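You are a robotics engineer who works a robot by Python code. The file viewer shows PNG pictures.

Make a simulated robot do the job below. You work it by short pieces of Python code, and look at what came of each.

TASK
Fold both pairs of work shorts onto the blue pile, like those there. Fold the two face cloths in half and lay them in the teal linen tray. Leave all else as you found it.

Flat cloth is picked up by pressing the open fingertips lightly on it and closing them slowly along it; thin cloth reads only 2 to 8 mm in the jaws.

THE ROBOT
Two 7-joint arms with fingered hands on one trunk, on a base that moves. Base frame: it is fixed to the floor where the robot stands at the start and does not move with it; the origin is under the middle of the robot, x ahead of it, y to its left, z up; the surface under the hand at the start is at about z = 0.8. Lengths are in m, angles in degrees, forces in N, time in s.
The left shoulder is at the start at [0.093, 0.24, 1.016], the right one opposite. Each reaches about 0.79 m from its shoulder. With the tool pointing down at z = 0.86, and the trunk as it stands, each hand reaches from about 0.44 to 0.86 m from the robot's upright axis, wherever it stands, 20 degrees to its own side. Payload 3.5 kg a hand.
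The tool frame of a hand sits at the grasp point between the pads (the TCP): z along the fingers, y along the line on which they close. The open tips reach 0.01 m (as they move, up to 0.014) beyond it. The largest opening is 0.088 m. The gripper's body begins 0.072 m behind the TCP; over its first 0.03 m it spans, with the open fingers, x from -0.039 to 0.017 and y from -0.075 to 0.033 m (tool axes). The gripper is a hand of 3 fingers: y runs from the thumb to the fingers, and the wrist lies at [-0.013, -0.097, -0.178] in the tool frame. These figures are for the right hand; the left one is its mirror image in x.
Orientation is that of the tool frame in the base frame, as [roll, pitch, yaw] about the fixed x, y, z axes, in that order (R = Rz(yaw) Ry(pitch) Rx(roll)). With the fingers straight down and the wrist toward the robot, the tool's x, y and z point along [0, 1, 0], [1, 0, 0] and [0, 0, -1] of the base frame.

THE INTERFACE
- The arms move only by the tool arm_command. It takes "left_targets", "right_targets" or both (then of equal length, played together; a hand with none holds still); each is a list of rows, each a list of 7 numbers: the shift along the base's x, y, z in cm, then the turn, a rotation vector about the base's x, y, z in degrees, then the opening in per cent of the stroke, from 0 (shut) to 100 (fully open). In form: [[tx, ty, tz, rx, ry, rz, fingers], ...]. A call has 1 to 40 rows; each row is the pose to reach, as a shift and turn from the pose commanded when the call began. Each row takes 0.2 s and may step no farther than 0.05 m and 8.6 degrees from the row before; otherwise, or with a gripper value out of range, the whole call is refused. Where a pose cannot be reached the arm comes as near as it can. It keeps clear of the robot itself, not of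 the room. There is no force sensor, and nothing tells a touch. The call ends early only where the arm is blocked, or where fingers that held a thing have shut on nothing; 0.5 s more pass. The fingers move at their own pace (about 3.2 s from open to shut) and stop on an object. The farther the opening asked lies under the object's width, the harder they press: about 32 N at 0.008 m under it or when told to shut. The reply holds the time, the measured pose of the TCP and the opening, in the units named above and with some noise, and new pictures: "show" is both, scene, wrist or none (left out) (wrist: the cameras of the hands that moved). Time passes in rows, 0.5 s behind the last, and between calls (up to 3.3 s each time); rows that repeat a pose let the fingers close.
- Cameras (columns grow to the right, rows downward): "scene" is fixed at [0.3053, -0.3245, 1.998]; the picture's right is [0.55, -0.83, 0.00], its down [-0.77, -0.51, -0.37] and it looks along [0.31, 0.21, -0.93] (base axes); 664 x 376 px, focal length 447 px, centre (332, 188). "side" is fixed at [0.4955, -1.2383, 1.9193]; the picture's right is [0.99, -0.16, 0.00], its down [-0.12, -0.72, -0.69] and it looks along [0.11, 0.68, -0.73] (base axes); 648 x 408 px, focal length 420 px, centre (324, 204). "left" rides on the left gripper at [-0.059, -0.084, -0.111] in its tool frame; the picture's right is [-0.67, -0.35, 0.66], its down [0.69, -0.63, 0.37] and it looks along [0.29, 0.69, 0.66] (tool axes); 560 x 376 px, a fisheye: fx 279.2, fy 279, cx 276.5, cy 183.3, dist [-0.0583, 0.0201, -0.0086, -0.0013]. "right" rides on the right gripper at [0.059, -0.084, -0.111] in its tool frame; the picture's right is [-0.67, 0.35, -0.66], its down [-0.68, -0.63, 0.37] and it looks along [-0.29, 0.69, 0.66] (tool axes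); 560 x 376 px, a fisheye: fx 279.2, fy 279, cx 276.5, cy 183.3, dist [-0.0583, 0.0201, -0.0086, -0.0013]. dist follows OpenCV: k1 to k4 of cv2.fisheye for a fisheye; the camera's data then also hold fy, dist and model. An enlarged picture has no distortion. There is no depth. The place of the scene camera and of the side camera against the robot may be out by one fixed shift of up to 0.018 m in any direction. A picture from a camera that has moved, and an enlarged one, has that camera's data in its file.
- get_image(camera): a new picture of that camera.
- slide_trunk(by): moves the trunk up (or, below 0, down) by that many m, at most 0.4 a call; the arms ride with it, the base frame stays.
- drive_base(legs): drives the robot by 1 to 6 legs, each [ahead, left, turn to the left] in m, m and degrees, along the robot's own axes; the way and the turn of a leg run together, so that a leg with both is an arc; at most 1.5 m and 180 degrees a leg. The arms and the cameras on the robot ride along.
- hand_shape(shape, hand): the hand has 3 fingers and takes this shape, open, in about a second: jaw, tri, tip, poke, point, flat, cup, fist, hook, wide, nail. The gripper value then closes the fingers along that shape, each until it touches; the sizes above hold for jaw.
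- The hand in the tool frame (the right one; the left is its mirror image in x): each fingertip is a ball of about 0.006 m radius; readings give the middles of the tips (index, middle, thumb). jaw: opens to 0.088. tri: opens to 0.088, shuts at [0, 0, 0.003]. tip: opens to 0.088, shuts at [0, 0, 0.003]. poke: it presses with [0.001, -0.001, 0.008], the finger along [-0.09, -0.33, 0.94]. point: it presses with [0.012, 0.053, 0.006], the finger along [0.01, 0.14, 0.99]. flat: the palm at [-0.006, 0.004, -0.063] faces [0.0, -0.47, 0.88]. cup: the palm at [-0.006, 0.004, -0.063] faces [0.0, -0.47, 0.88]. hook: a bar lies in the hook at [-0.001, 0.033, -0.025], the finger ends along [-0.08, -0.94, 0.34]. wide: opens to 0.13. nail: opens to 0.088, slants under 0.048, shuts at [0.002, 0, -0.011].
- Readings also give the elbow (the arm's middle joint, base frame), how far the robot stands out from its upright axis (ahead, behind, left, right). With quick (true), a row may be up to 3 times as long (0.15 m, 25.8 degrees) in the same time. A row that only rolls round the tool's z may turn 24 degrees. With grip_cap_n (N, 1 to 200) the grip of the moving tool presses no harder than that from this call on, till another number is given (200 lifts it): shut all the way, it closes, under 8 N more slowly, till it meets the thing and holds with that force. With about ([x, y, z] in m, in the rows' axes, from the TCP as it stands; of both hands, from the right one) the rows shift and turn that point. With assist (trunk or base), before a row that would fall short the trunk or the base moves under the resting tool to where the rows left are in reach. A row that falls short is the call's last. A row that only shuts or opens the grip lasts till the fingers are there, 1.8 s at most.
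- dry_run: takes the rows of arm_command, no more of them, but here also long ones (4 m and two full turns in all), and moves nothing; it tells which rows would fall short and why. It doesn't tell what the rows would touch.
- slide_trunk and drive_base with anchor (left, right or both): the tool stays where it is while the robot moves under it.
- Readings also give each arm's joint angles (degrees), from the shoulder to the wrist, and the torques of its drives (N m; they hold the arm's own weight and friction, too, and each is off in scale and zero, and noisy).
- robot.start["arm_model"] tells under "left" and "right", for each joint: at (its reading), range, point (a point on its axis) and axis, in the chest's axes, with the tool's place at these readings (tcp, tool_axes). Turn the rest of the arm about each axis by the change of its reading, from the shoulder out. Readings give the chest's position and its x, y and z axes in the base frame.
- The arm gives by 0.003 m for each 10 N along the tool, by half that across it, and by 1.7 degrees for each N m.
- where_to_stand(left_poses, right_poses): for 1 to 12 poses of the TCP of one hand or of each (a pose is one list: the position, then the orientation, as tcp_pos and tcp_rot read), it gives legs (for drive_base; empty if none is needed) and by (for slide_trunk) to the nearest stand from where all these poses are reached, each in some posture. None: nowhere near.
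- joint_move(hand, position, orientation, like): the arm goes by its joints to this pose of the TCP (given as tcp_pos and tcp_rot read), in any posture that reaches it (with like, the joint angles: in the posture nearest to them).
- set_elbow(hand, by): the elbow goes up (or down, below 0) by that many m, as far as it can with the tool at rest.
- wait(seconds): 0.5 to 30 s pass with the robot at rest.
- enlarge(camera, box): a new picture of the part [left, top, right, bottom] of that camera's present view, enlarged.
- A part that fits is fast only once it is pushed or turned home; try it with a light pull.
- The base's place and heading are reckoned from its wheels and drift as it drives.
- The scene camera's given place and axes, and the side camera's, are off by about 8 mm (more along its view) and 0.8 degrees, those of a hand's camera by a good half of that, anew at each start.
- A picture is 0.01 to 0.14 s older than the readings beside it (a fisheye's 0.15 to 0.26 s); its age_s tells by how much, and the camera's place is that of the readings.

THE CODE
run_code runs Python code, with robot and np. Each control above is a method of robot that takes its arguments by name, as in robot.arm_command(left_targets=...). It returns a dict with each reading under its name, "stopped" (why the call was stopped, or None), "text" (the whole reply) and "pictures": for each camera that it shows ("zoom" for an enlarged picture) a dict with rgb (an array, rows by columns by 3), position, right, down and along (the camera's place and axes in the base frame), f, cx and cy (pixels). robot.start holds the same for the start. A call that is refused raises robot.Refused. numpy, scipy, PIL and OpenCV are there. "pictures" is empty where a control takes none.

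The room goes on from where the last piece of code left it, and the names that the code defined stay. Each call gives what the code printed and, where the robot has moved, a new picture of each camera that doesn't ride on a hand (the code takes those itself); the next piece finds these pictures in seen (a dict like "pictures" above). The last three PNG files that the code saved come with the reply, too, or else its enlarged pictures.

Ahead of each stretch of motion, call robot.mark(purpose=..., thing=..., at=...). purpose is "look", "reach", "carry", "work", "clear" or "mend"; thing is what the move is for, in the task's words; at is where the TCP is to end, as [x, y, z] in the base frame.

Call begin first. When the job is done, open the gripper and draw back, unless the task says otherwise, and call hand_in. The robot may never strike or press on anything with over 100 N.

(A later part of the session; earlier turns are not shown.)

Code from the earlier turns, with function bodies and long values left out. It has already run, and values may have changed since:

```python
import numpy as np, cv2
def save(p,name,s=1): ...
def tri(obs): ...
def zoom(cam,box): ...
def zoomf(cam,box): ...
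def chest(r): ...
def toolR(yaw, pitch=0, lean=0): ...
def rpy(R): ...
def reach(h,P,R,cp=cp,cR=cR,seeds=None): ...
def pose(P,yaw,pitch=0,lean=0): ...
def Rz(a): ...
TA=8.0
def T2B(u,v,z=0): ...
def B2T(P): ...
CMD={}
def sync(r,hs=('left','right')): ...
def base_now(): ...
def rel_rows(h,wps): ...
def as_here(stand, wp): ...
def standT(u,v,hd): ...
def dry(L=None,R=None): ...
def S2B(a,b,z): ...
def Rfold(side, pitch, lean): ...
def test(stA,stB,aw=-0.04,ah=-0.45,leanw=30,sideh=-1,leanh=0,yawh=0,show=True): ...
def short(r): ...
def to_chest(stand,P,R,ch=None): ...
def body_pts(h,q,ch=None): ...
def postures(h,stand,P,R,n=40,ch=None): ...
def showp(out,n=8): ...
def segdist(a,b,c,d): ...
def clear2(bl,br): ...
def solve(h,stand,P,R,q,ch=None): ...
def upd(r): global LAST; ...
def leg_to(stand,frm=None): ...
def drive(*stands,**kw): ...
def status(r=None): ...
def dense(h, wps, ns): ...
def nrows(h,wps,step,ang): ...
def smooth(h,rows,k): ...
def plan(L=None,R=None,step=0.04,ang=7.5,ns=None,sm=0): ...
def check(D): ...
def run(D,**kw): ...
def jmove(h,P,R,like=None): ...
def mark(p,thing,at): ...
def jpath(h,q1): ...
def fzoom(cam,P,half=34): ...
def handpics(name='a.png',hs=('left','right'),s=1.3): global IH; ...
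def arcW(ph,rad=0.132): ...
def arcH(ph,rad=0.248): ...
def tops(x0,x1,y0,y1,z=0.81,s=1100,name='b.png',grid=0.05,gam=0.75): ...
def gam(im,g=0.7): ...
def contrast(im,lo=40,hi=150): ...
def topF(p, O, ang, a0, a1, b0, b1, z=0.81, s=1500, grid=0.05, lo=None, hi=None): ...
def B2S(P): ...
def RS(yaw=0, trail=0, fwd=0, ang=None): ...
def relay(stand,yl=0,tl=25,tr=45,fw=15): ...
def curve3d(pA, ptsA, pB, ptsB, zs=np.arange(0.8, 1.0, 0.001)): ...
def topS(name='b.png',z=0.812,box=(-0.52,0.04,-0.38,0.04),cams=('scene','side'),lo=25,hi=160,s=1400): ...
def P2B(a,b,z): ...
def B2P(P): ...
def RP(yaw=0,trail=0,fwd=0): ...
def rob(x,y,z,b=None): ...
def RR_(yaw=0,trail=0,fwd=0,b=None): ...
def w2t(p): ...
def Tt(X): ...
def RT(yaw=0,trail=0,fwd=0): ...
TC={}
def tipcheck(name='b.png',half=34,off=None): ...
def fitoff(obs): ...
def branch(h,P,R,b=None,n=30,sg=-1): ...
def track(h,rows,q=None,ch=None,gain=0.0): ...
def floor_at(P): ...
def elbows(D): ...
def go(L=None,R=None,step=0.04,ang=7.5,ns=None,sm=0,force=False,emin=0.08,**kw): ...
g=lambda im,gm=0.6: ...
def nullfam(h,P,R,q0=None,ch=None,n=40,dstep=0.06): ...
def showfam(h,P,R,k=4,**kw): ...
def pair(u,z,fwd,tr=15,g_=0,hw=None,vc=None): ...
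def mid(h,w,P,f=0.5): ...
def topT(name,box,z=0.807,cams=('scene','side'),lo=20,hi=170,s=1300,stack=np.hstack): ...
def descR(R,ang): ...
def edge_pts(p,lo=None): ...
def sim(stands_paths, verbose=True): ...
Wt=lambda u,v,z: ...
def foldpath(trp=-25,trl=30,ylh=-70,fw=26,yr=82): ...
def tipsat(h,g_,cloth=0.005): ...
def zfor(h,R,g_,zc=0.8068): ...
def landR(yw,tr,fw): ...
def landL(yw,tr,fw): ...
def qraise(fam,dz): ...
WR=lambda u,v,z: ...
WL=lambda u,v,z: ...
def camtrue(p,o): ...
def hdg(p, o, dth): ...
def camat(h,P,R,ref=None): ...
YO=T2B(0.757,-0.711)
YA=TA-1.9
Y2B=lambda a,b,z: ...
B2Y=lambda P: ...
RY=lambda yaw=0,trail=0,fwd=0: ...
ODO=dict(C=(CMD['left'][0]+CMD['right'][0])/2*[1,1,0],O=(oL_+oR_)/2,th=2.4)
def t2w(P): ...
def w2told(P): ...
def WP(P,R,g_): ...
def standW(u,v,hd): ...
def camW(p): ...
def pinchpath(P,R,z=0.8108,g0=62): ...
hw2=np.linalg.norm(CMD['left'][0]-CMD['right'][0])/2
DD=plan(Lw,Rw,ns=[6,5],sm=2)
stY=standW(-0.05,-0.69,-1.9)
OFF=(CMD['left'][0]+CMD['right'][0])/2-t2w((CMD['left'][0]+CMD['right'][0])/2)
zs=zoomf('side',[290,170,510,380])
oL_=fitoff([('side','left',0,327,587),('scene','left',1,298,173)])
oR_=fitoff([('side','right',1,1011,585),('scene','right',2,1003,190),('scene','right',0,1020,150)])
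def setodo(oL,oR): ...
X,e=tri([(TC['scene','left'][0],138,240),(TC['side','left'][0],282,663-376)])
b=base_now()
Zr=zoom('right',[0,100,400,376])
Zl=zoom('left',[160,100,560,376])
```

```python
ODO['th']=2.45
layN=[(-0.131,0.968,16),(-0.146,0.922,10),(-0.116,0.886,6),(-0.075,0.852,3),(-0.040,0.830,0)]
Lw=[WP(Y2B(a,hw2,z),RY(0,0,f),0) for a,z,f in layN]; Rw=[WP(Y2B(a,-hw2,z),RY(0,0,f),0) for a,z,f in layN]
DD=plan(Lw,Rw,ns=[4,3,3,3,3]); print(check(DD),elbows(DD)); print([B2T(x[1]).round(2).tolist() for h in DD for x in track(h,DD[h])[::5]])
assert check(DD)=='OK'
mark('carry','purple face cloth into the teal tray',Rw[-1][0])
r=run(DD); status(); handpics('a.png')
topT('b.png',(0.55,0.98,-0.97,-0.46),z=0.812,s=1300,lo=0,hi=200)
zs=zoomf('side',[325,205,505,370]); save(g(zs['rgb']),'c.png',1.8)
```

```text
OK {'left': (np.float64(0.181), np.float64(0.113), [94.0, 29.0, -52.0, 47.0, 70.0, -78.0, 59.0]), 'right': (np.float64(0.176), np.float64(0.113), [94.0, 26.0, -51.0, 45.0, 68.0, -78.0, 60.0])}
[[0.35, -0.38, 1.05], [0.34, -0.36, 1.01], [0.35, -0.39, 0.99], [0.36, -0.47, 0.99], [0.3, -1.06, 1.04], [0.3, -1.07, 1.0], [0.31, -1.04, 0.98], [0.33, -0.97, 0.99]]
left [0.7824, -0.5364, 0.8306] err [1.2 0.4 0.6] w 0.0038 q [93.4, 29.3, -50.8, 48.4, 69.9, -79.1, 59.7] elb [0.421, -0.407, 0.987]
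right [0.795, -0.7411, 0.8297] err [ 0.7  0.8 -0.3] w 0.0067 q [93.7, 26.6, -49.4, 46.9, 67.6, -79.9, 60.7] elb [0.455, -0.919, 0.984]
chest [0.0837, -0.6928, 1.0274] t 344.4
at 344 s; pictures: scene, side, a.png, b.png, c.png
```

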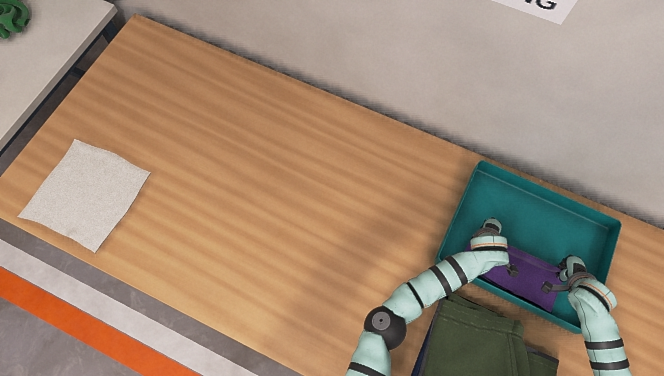

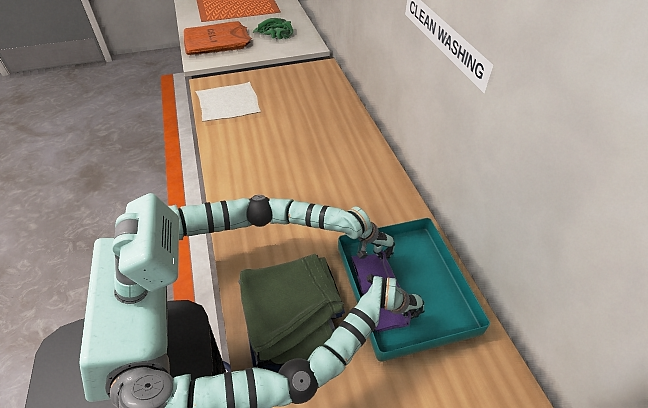

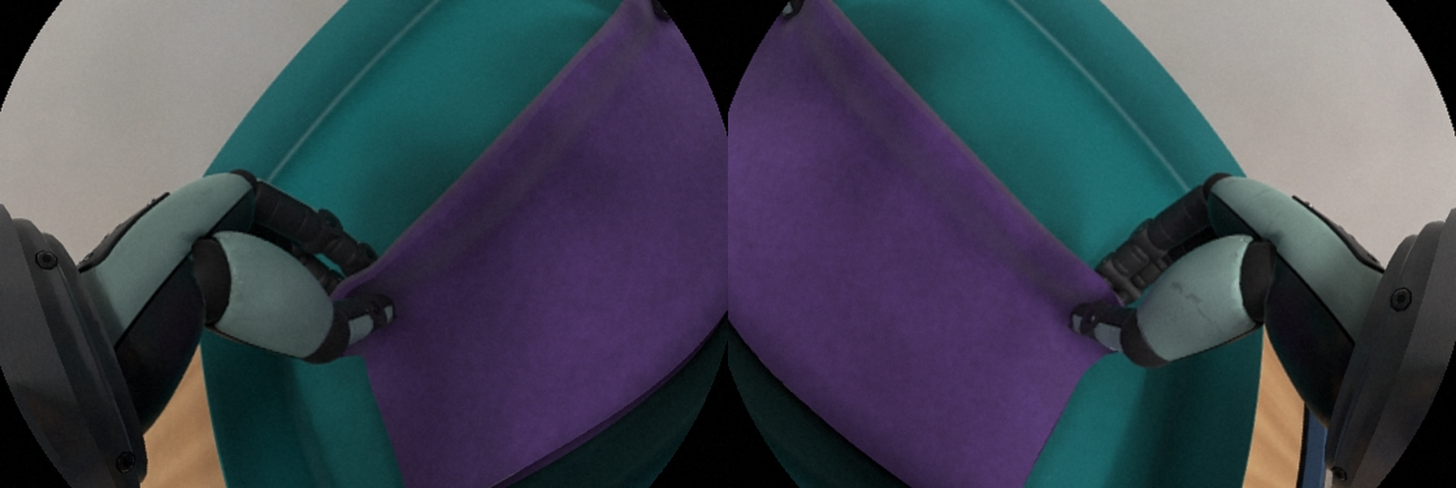

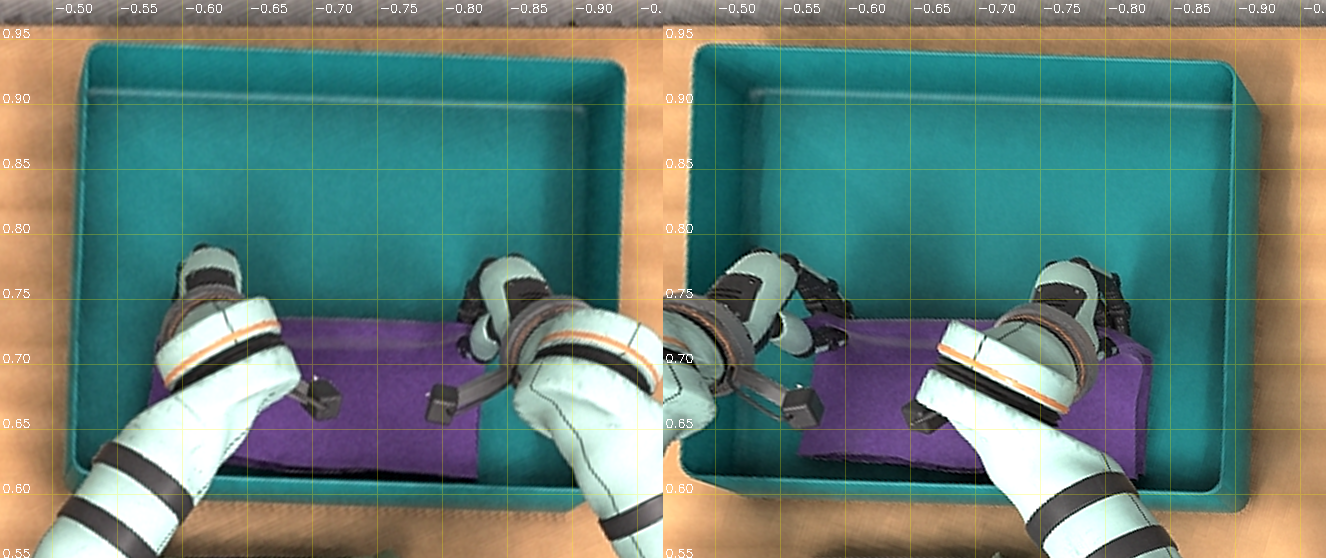

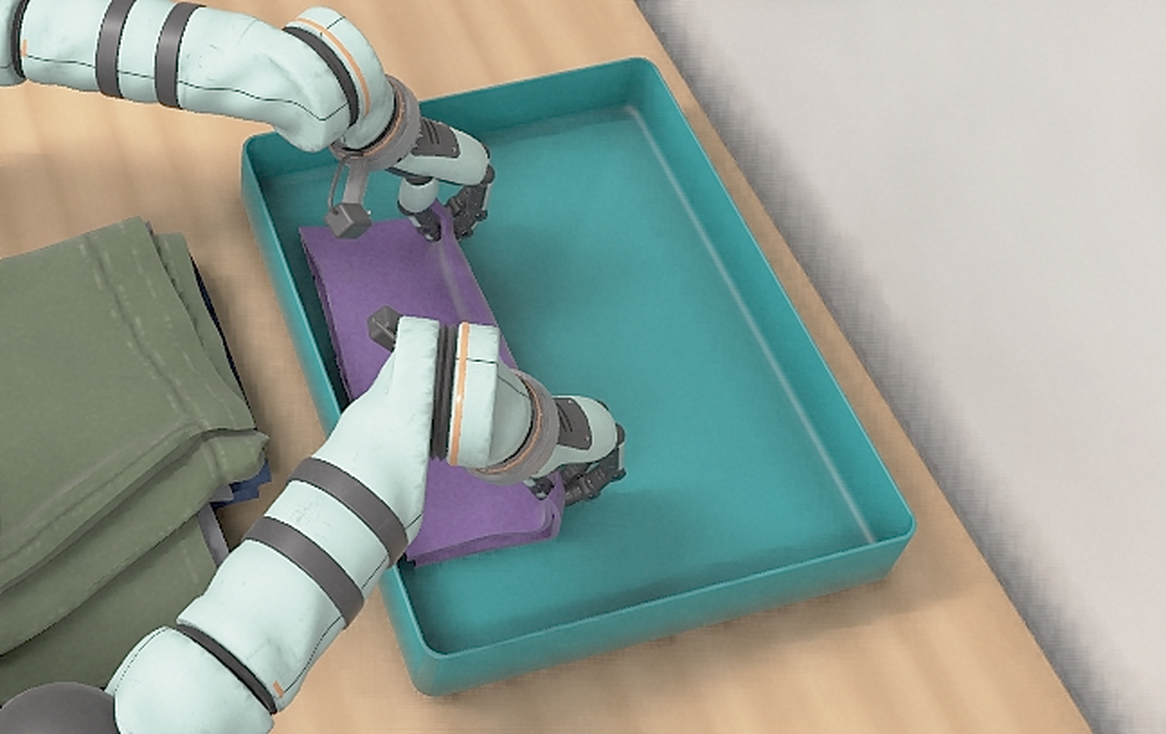

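```python
rel=[(-0.030,0.829,3,16),(-0.016,0.832,6,34),(-0.012,0.86,9,46),(-0.06,0.97,14,62)]
Lw=[WP(Y2B(a,hw2,z),RY(0,0,f),g_) for a,z,f,g_ in rel]; Rw=[WP(Y2B(a,-hw2,z),RY(0,0,f),g_) for a,z,f,g_ in rel]
DD=plan(Lw,Rw,ns=[3,3,2,4],sm=1); print(check(DD),elbows(DD))
assert check(DD)=='OK'
mark('clear','purple face cloth',Rw[-1][0])
r=run(DD); status(); handpics('a.png')
zs=zoomf('side',[325,205,505,370]); save(g(zs['rgb']),'c.png',1.8)
topT('b.png',(0.19,0.60,0.27,0.68),z=0.804,s=1600,lo=60,hi=255)
```

```text
OK {'left': (np.float64(0.183), np.float64(0.105), [97.0, 40.0, -48.0, 72.0, 68.0, -89.0, 74.0]), 'right': (np.float64(0.182), np.float64(0.105), [98.0, 37.0, -47.0, 70.0, 66.0, -91.0, 75.0])}
left [0.7616, -0.5367, 0.971] err [0.3 1.4 1. ] w 0.0538 q [97.8, 41.0, -48.8, 72.9, 69.0, -89.8, 74.6] elb [0.412, -0.357, 1.03]
right [0.7746, -0.7428, 0.9699] err [ 0.2  0.4 -0.1] w 0.0538 q [97.7, 37.8, -47.1, 71.5, 67.1, -91.8, 75.4] elb [0.455, -0.968, 1.025]
chest [0.0835, -0.6928, 1.0275] t 347.9
at 348 s; pictures: scene, side, a.png, c.png, b.png
```

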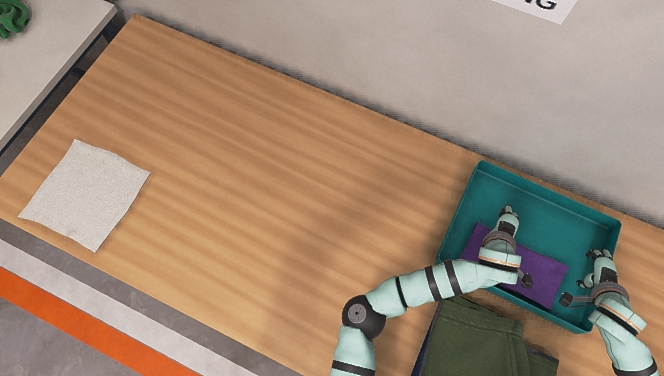

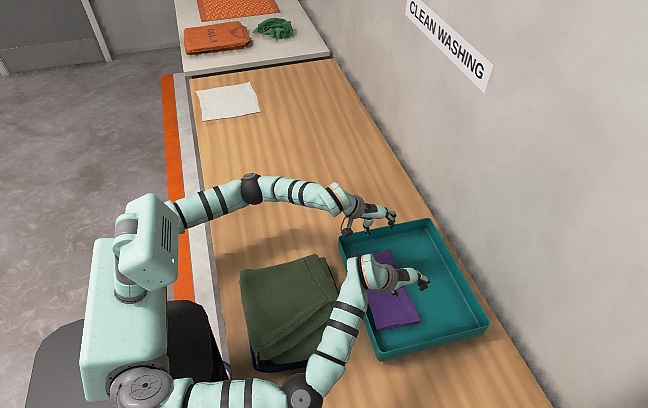

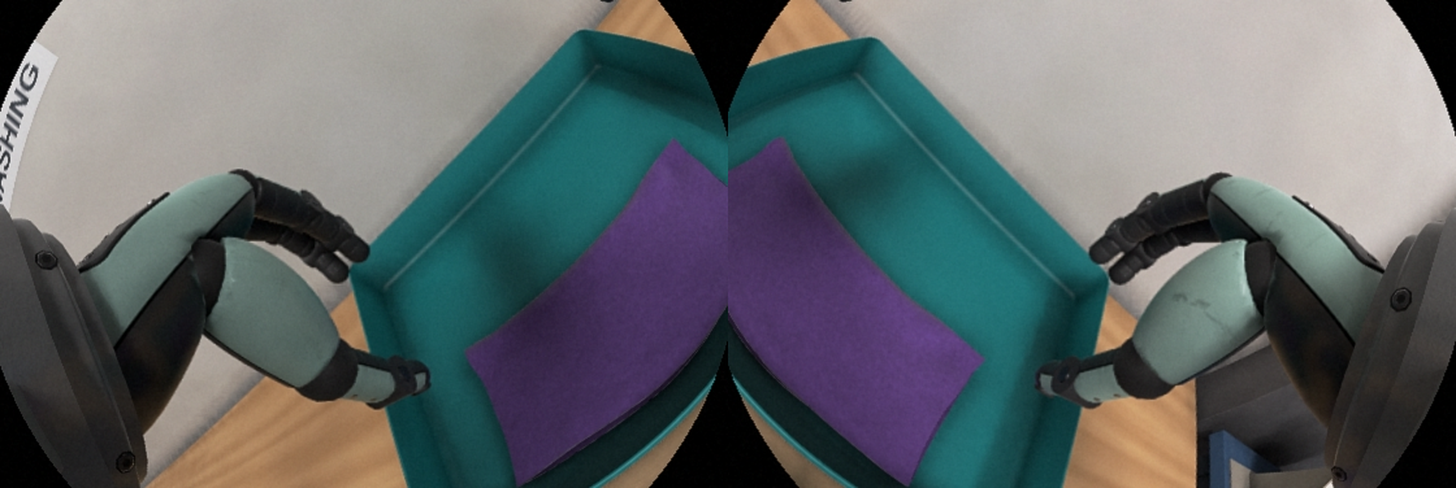

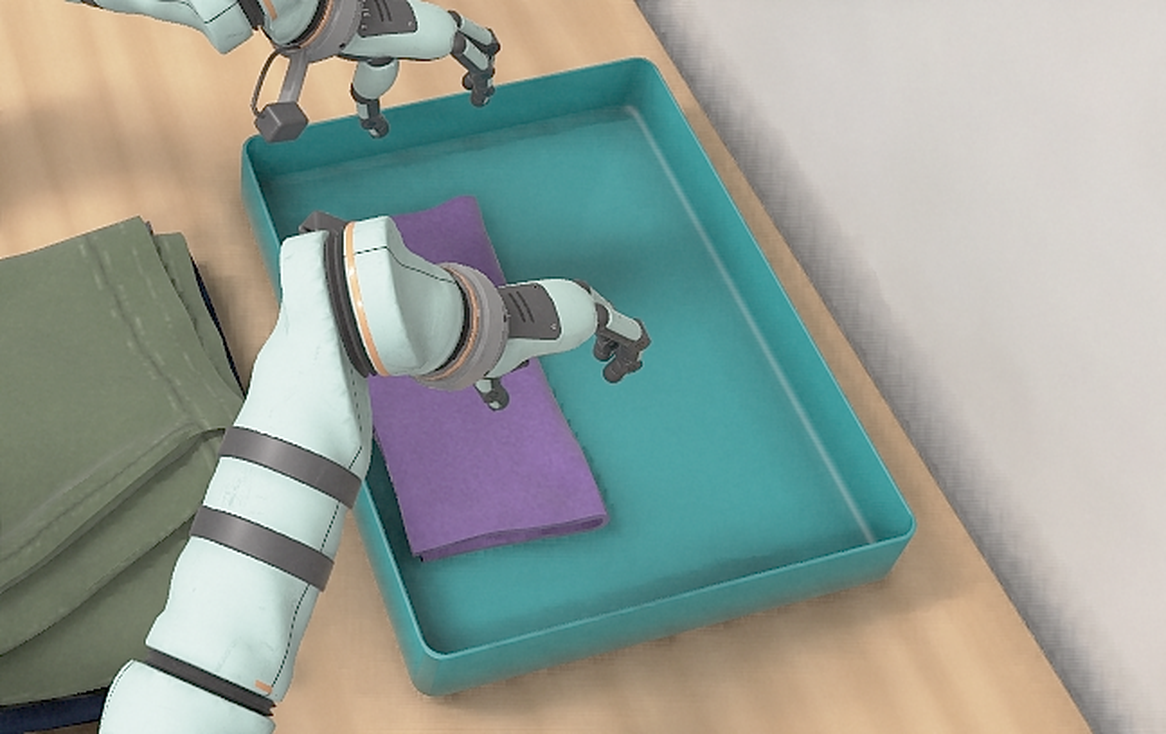

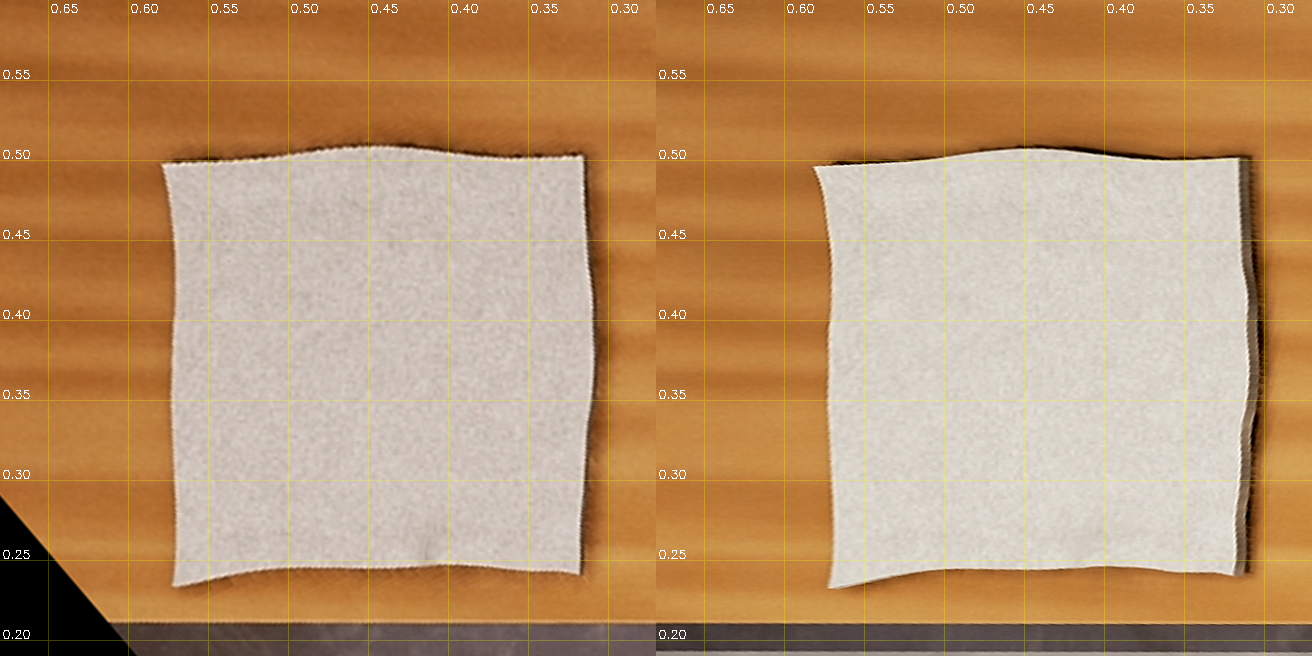

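```python
PL,PR_=T2B(0.372,0.543),T2B(0.3765,0.341); RU=RT(1.2,0,0)
stW=standW(-0.245,0.33,10)
mark('reach','white face cloth',w2told(PR_+[0,0,0.81]))
drive(stW); print([B2T(t2w(CMD[h][0])).round(3) for h in CMD])
OFF=(CMD['left'][0]+CMD['right'][0])/2-t2w((CMD['left'][0]+CMD['right'][0])/2); OFF[2]=0
tipcheck('b.png'); handpics('a.png'); print(OFF)
```

```text
base [-0.2735, 0.2969, 16.1] t 353.4
[array([0.473, 0.569, 0.971]), array([0.509, 0.366, 0.97 ])]
[ 0.0278 -0.0208  0.    ]
at 353 s; pictures: scene, side, b.png, a.png
```

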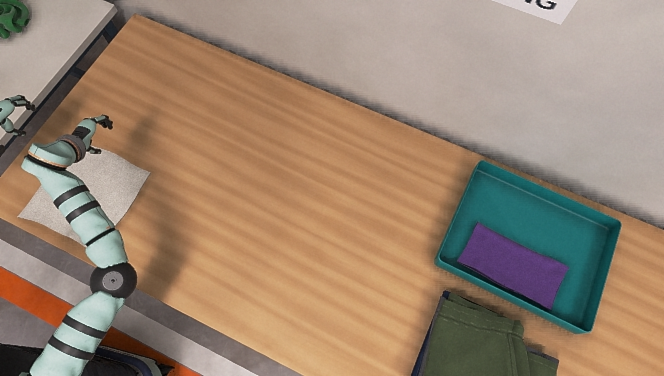

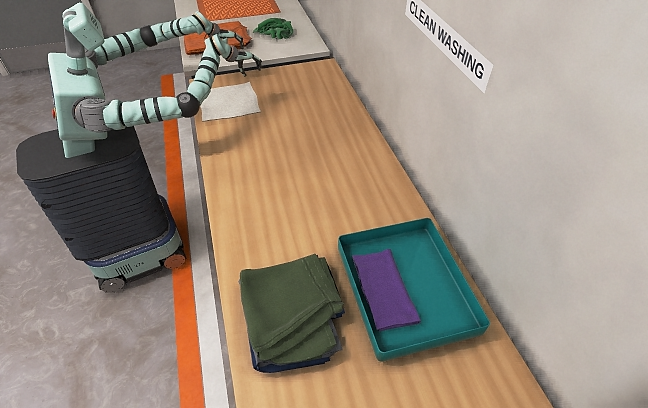

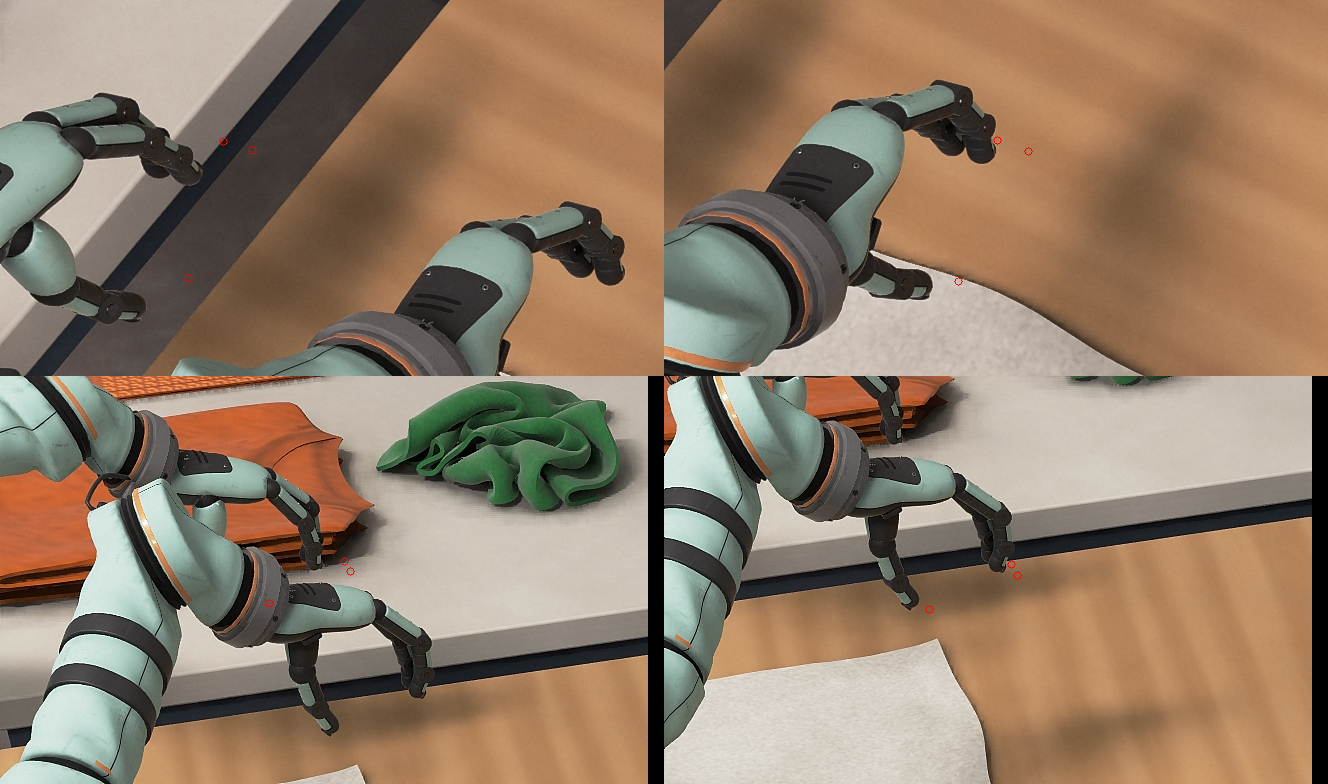

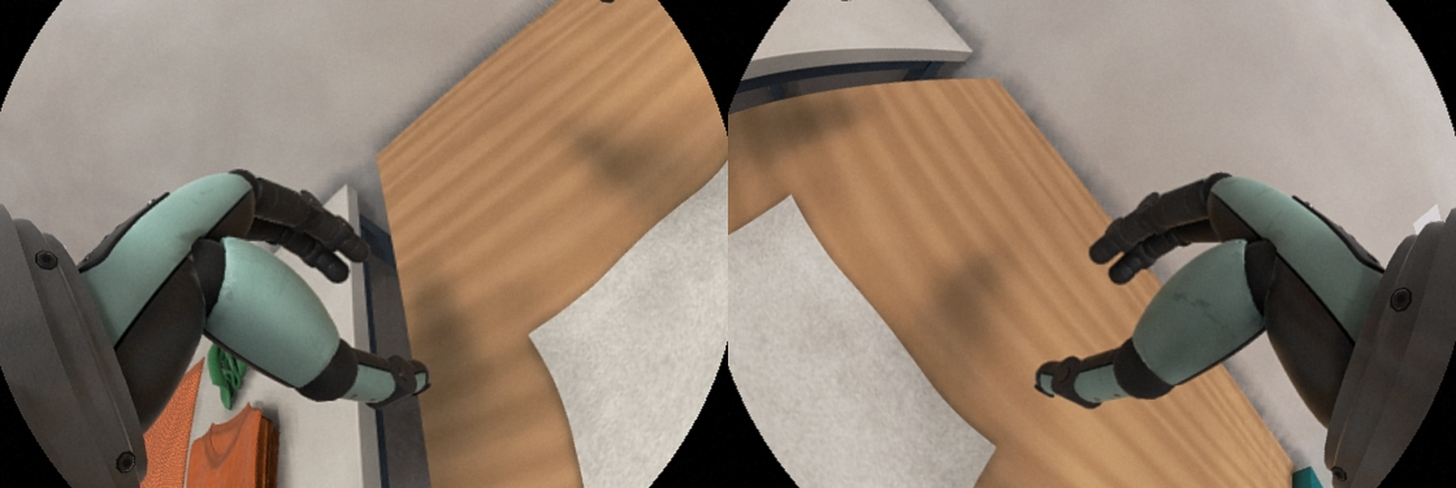

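```python
oL_=fitoff([('scene','left',0,190,173),('scene','left',1,157,165),('scene','left',2,131,306),('side','left',0,314,559)])
oR_=fitoff([('scene','right',1,981,150),('scene','right',0,951,142),('scene','right',2,917,284),('side','right',2,909,598),('side','right',1,998,562)])
th=setodo(oL_,oR_); ODO['th']=th
b=base_now(); print('true base',B2T(t2w([b[0],b[1],0])))
Lw=[WP(PL+[0.03,0.008,0.94],RT(4,0,5),62),WP(PL+[0,0,0.885],RU,62)]; Rw=[WP(PR_+[0.04,0.008,0.94],RT(4,0,5),62),WP(PR_+[0,0,0.885],RU,62)]
r=go(Lw,Rw,sm=1); status()
handpics('a.png')
Zr=zoom('right',[0,100,330,376]); Zl=zoom('left',[230,100,560,376])
box=(0.19,0.56,0.26,0.64)
save(np.hstack([topF(camW(p),[0,0],TA,*box,z=0.804,s=1700) for p in (Zl,Zr)]),'b.png')
```

```text
[ 0.0534 -0.0351] [ 0.  2.  4.  0. -6. -3.  2.  5.]
[ 0.0399 -0.0376] [ 2.  3.  1. -1. -5. -1.  2. -0.  1.  2.]
heading by hands 3.773695380177998
true base [-0.2617  0.3257  0.    ]
left [0.3425, 0.5602, 0.884] err [-0.  -0.1 -1. ] w 0.0538 q [89.0, 43.6, -49.9, 88.8, 82.3, -97.7, 77.9] elb [0.023, 0.735, 0.991]
right [0.3612, 0.3596, 0.8852] err [-0.7  0.4  0.2] w 0.0541 q [87.6, 46.3, -50.3, 99.9, 87.2, -119.5, 112.2] elb [0.207, 0.066, 0.989]
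chest [-0.2096, 0.3156, 1.0276] t 355.7
at 356 s; pictures: scene, side, a.png, b.png
```

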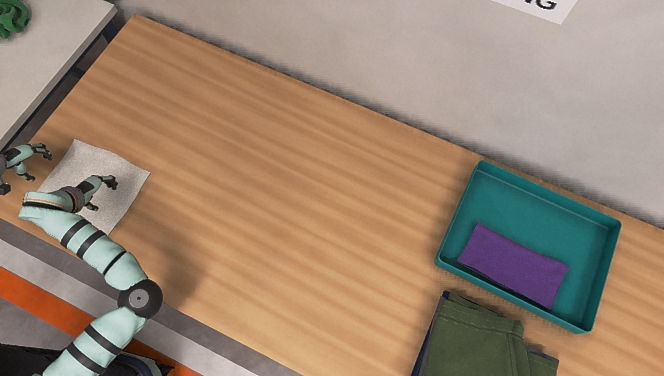

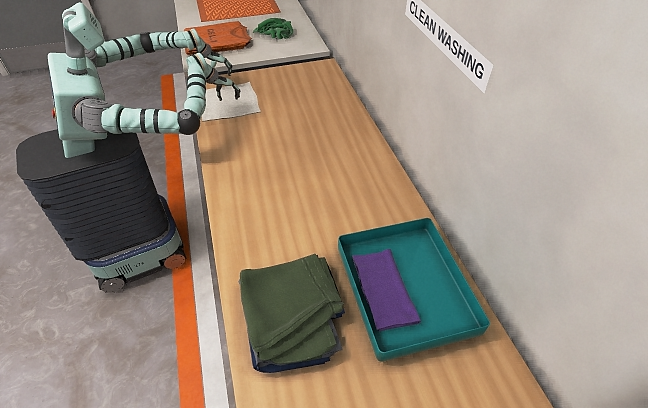

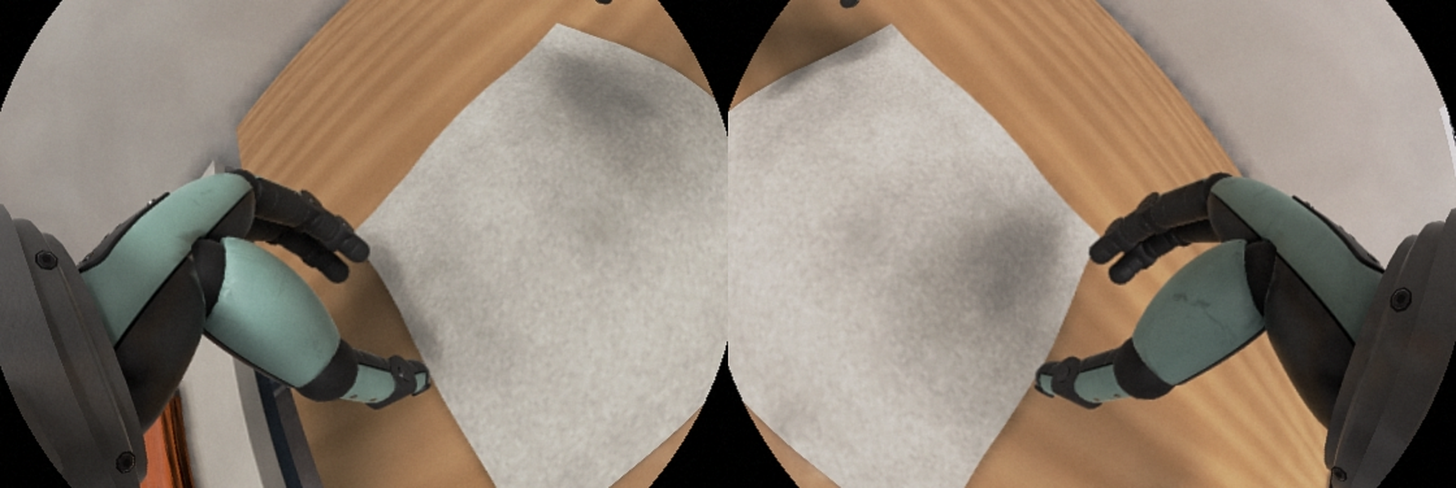

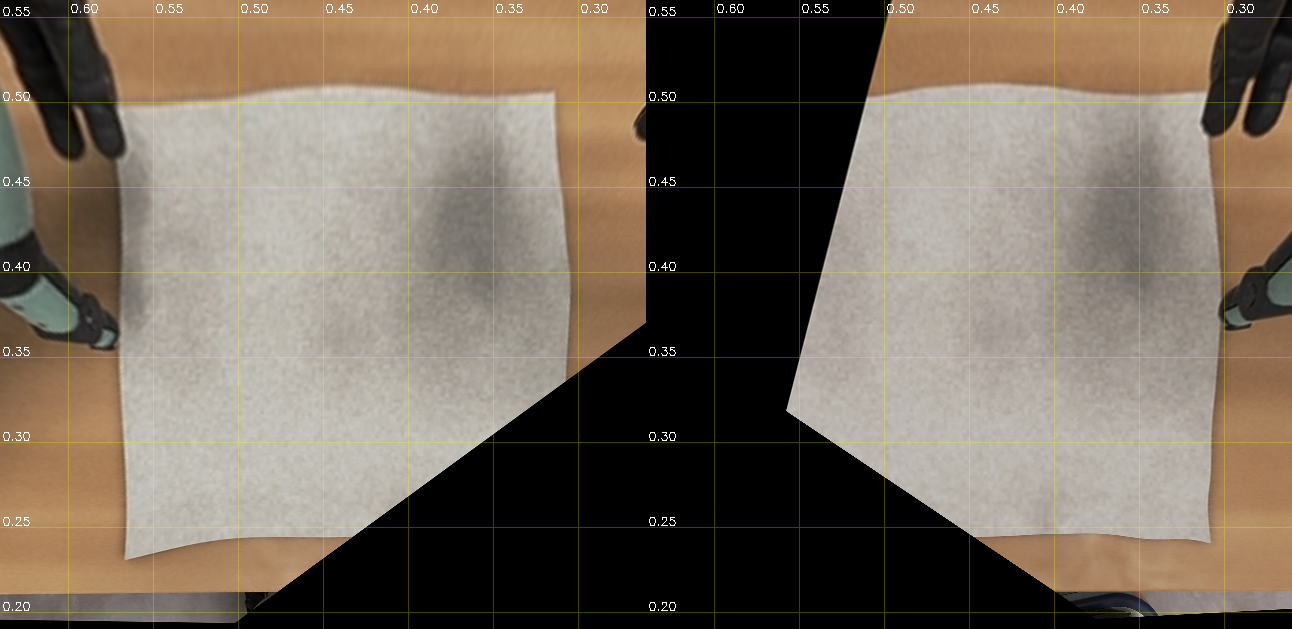

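```python
PL,PR_=T2B(0.3725,0.538),T2B(0.378,0.336); RU=RT(1.5,0,0)
DD=plan(pinchpath(PL,RU),pinchpath(PR_,RU),ns=[2,2,12,1]); print(check(DD),elbows(DD))
assert check(DD)=='OK'
r=run(DD,grip_cap_n=22); status()
handpics('a.png')
Zr=zoom('right',[0,100,330,376]); Zl=zoom('left',[230,100,560,376])
save(np.hstack([topF(camW(p),[0,0],TA,*box,z=0.804,s=1700) for p in (Zl,Zr)]),'b.png')
```

```text
OK {'left': (np.float64(0.949), np.float64(0.189), [82.0, 41.0, -53.0, 87.0, 72.0, -89.0, 76.0]), 'right': (np.float64(0.143), np.float64(0.189), [79.0, 44.0, -52.0, 99.0, 74.0, -110.0, 107.0])}
left [0.3428, 0.556, 0.8115] err [-0.6  0.7  0.7] w 0.0086 q [81.9, 41.0, -52.3, 88.2, 72.1, -90.0, 76.4] elb [0.016, 0.731, 0.95]
right [0.3629, 0.3545, 0.8119] err [-0.8  0.2  1.1] w 0.0109 q [79.2, 44.9, -52.4, 99.8, 74.9, -110.7, 108.7] elb [0.196, 0.056, 0.946]
chest [-0.2104, 0.3155, 1.0276] t 361.4
at 362 s; pictures: scene, side, a.png, b.png
```

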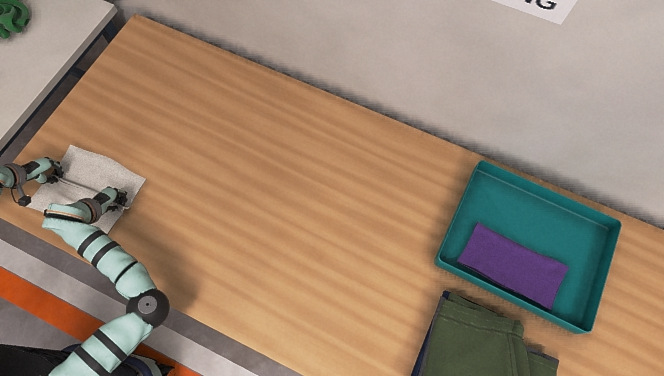

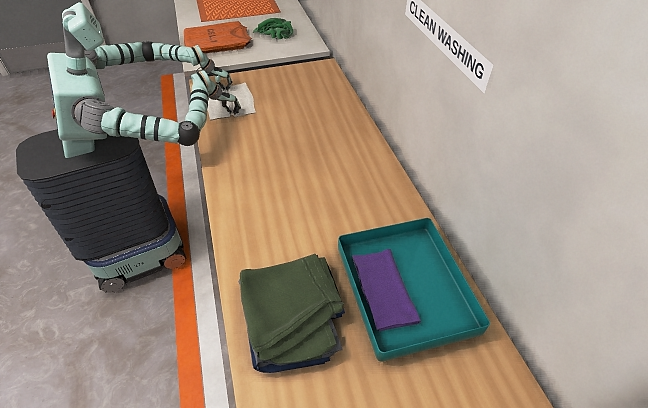

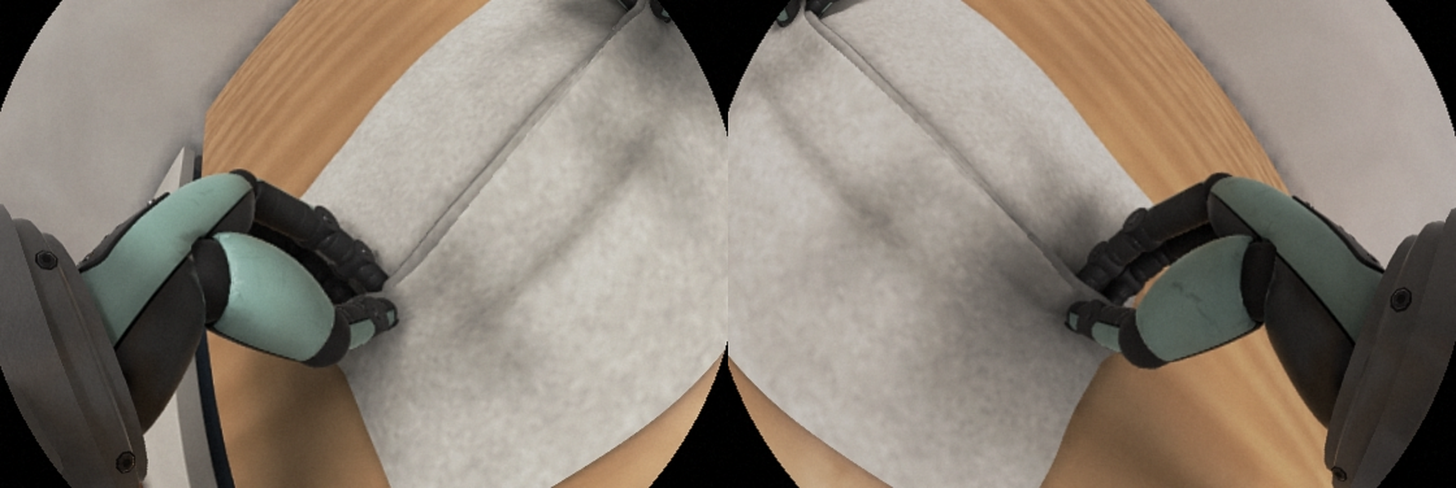

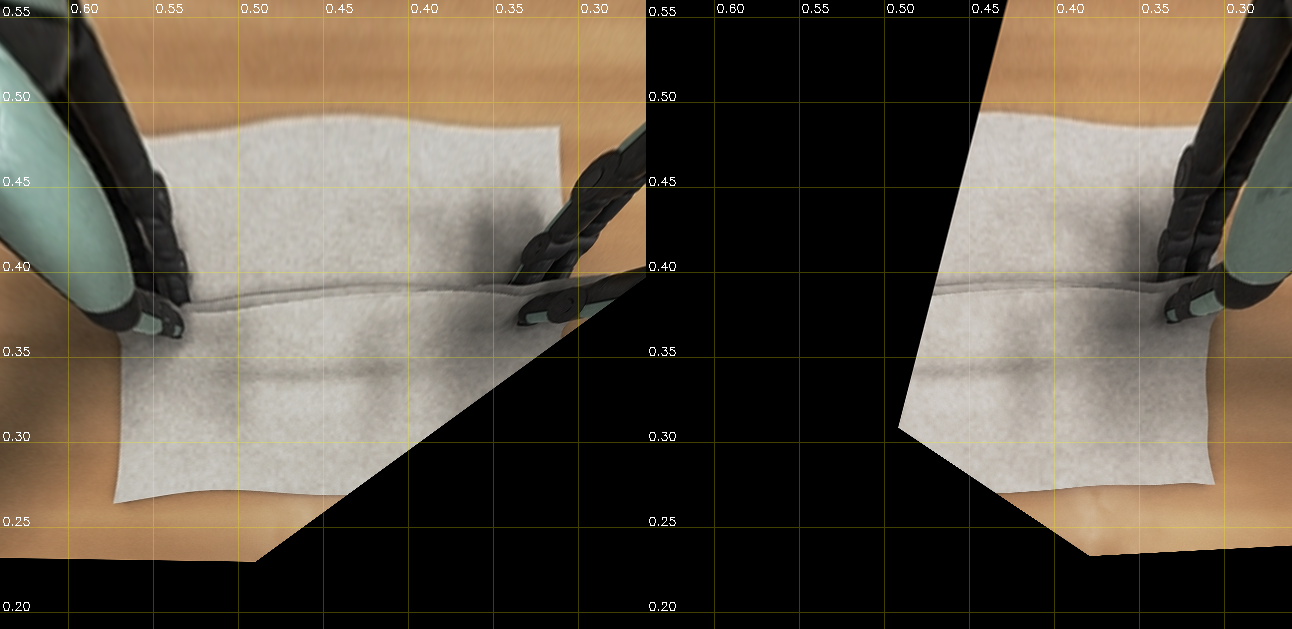

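```python
zl=zoom('left',[230,170,370,310]); zr=zoom('right',[190,170,330,310])
save(np.hstack([contrast(zl['rgb'],20,230),contrast(zr['rgb'],20,230)]),'a.png',1.3)
a=fzoom('scene',T2B(0.375,0.44,0.81),38); d=fzoom('side',T2B(0.375,0.40,0.81),20)
save(contrast(a['rgb'],30,240),'b.png',1.8); save(contrast(d['rgb'],30,240),'c.png',1.8)
```

```text
at 362 s; pictures: a.png, b.png, c.png
```

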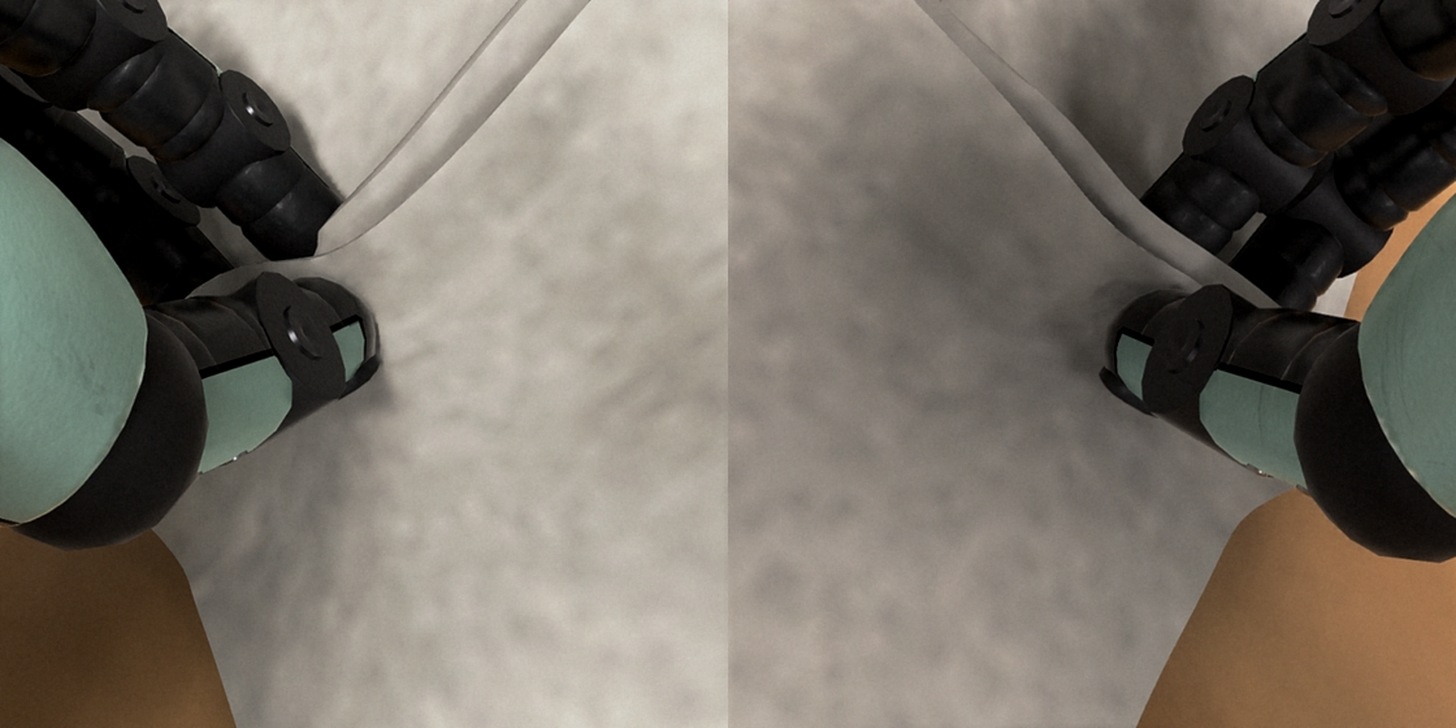

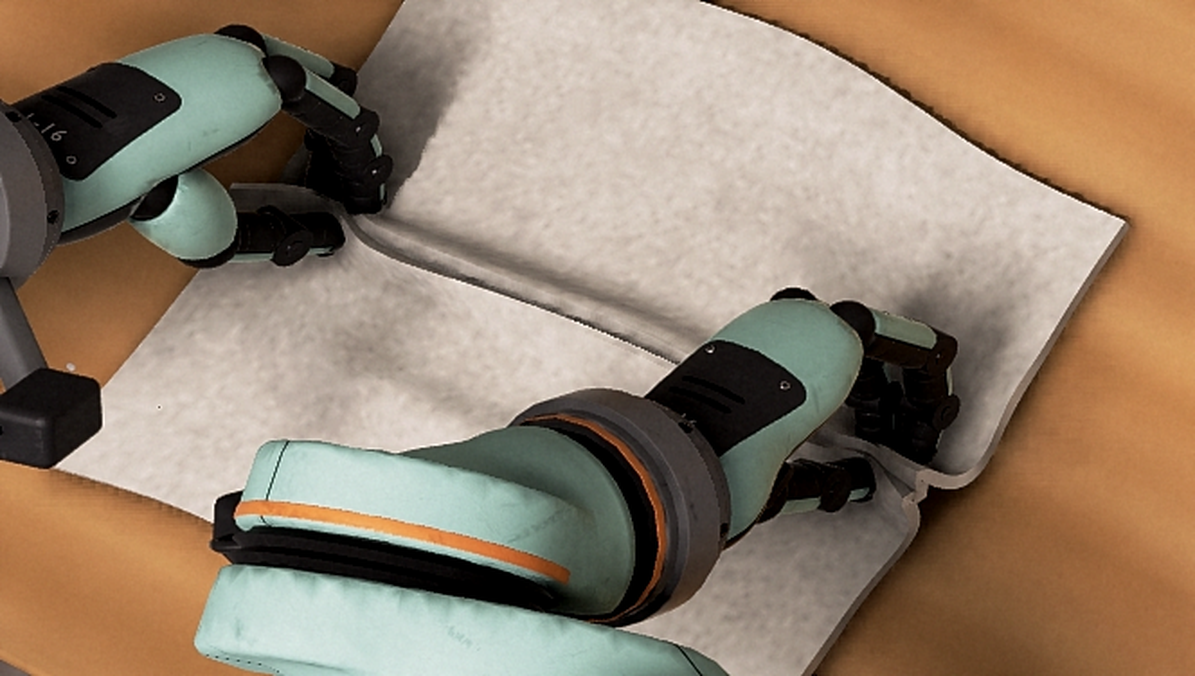

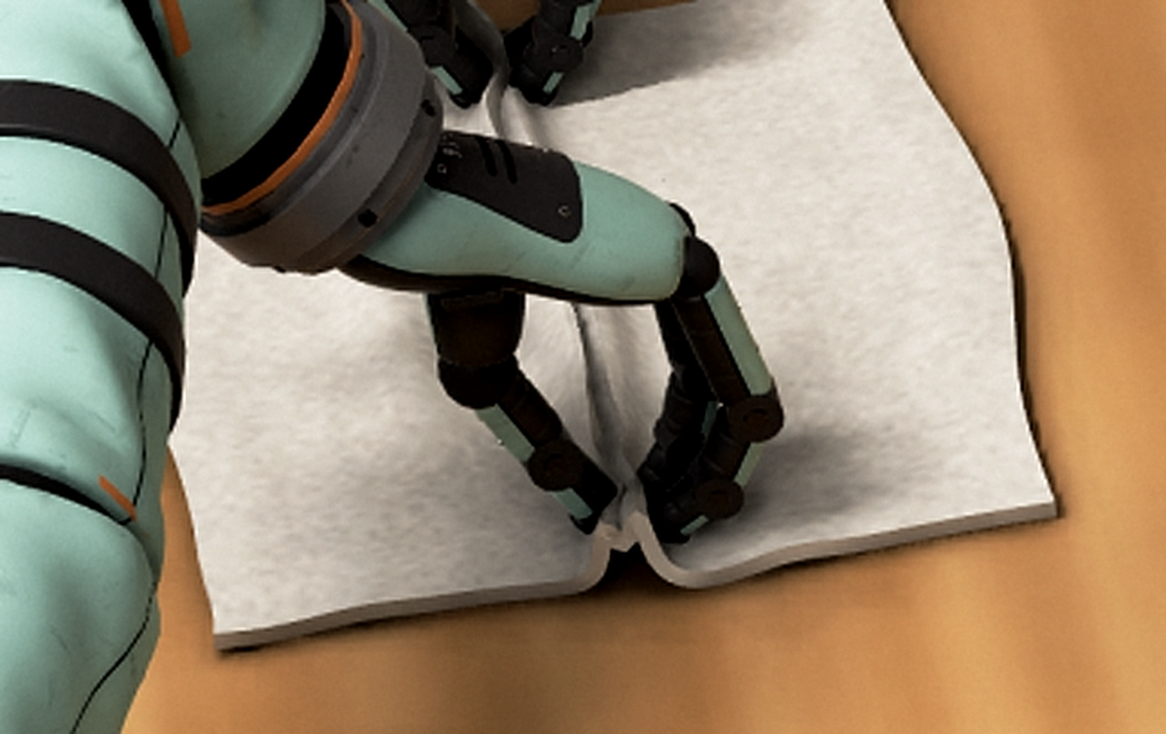

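```python
hw2=np.linalg.norm(CMD['left'][0]-CMD['right'][0])/2
Lw=[(CMD['left'][0]+[0,0,0.14],CMD['left'][1],0),(rob(0.70,hw2,1.06),RR_(0,0,27),0)]
Rw=[(CMD['right'][0]+[0,0,0.14],CMD['right'][1],0),(rob(0.70,-hw2,1.06),RR_(0,0,27),0)]
DD=plan(Lw,Rw,ns=[6,5],sm=2); print(hw2,check(DD),elbows(DD))
assert check(DD)=='OK'
mark('carry','white face cloth into the teal tray',w2told(Y2B(0.01,-0.1,0.83)))
r=run(DD); status(); handpics('a.png')
d=fzoom('side',t2w(CMD['right'][0])-[0,0,0.04],24); save(contrast(d['rgb'],30,240),'c.png',1.8)
topT('b.png',(0.55,0.98,-0.97,-0.46),z=0.812,s=1300,lo=0,hi=200)
```

```text
0.10103743118270571 OK {'left': (np.float64(0.961), np.float64(0.212), [100.0, 48.0, -46.0, 93.0, 67.0, -100.0, 88.0]), 'right': (np.float64(0.156), np.float64(0.212), [98.0, 45.0, -43.0, 92.0, 65.0, -102.0, 87.0])}
left [0.3719, 0.587, 1.0589] err [ 0.4  0.2 -1.1] w 0.0061 q [99.6, 47.8, -45.9, 93.8, 66.9, -100.6, 88.9] elb [0.023, 0.739, 1.052]
right [0.4269, 0.3932, 1.0604] err [-0.3  0.7  0.4] w 0.0093 q [98.4, 45.8, -43.0, 93.3, 66.0, -102.7, 87.5] elb [0.211, 0.085, 1.044]
chest [-0.2097, 0.3157, 1.0275] t 364.9
at 366 s; pictures: scene, side, a.png, c.png, b.png
```

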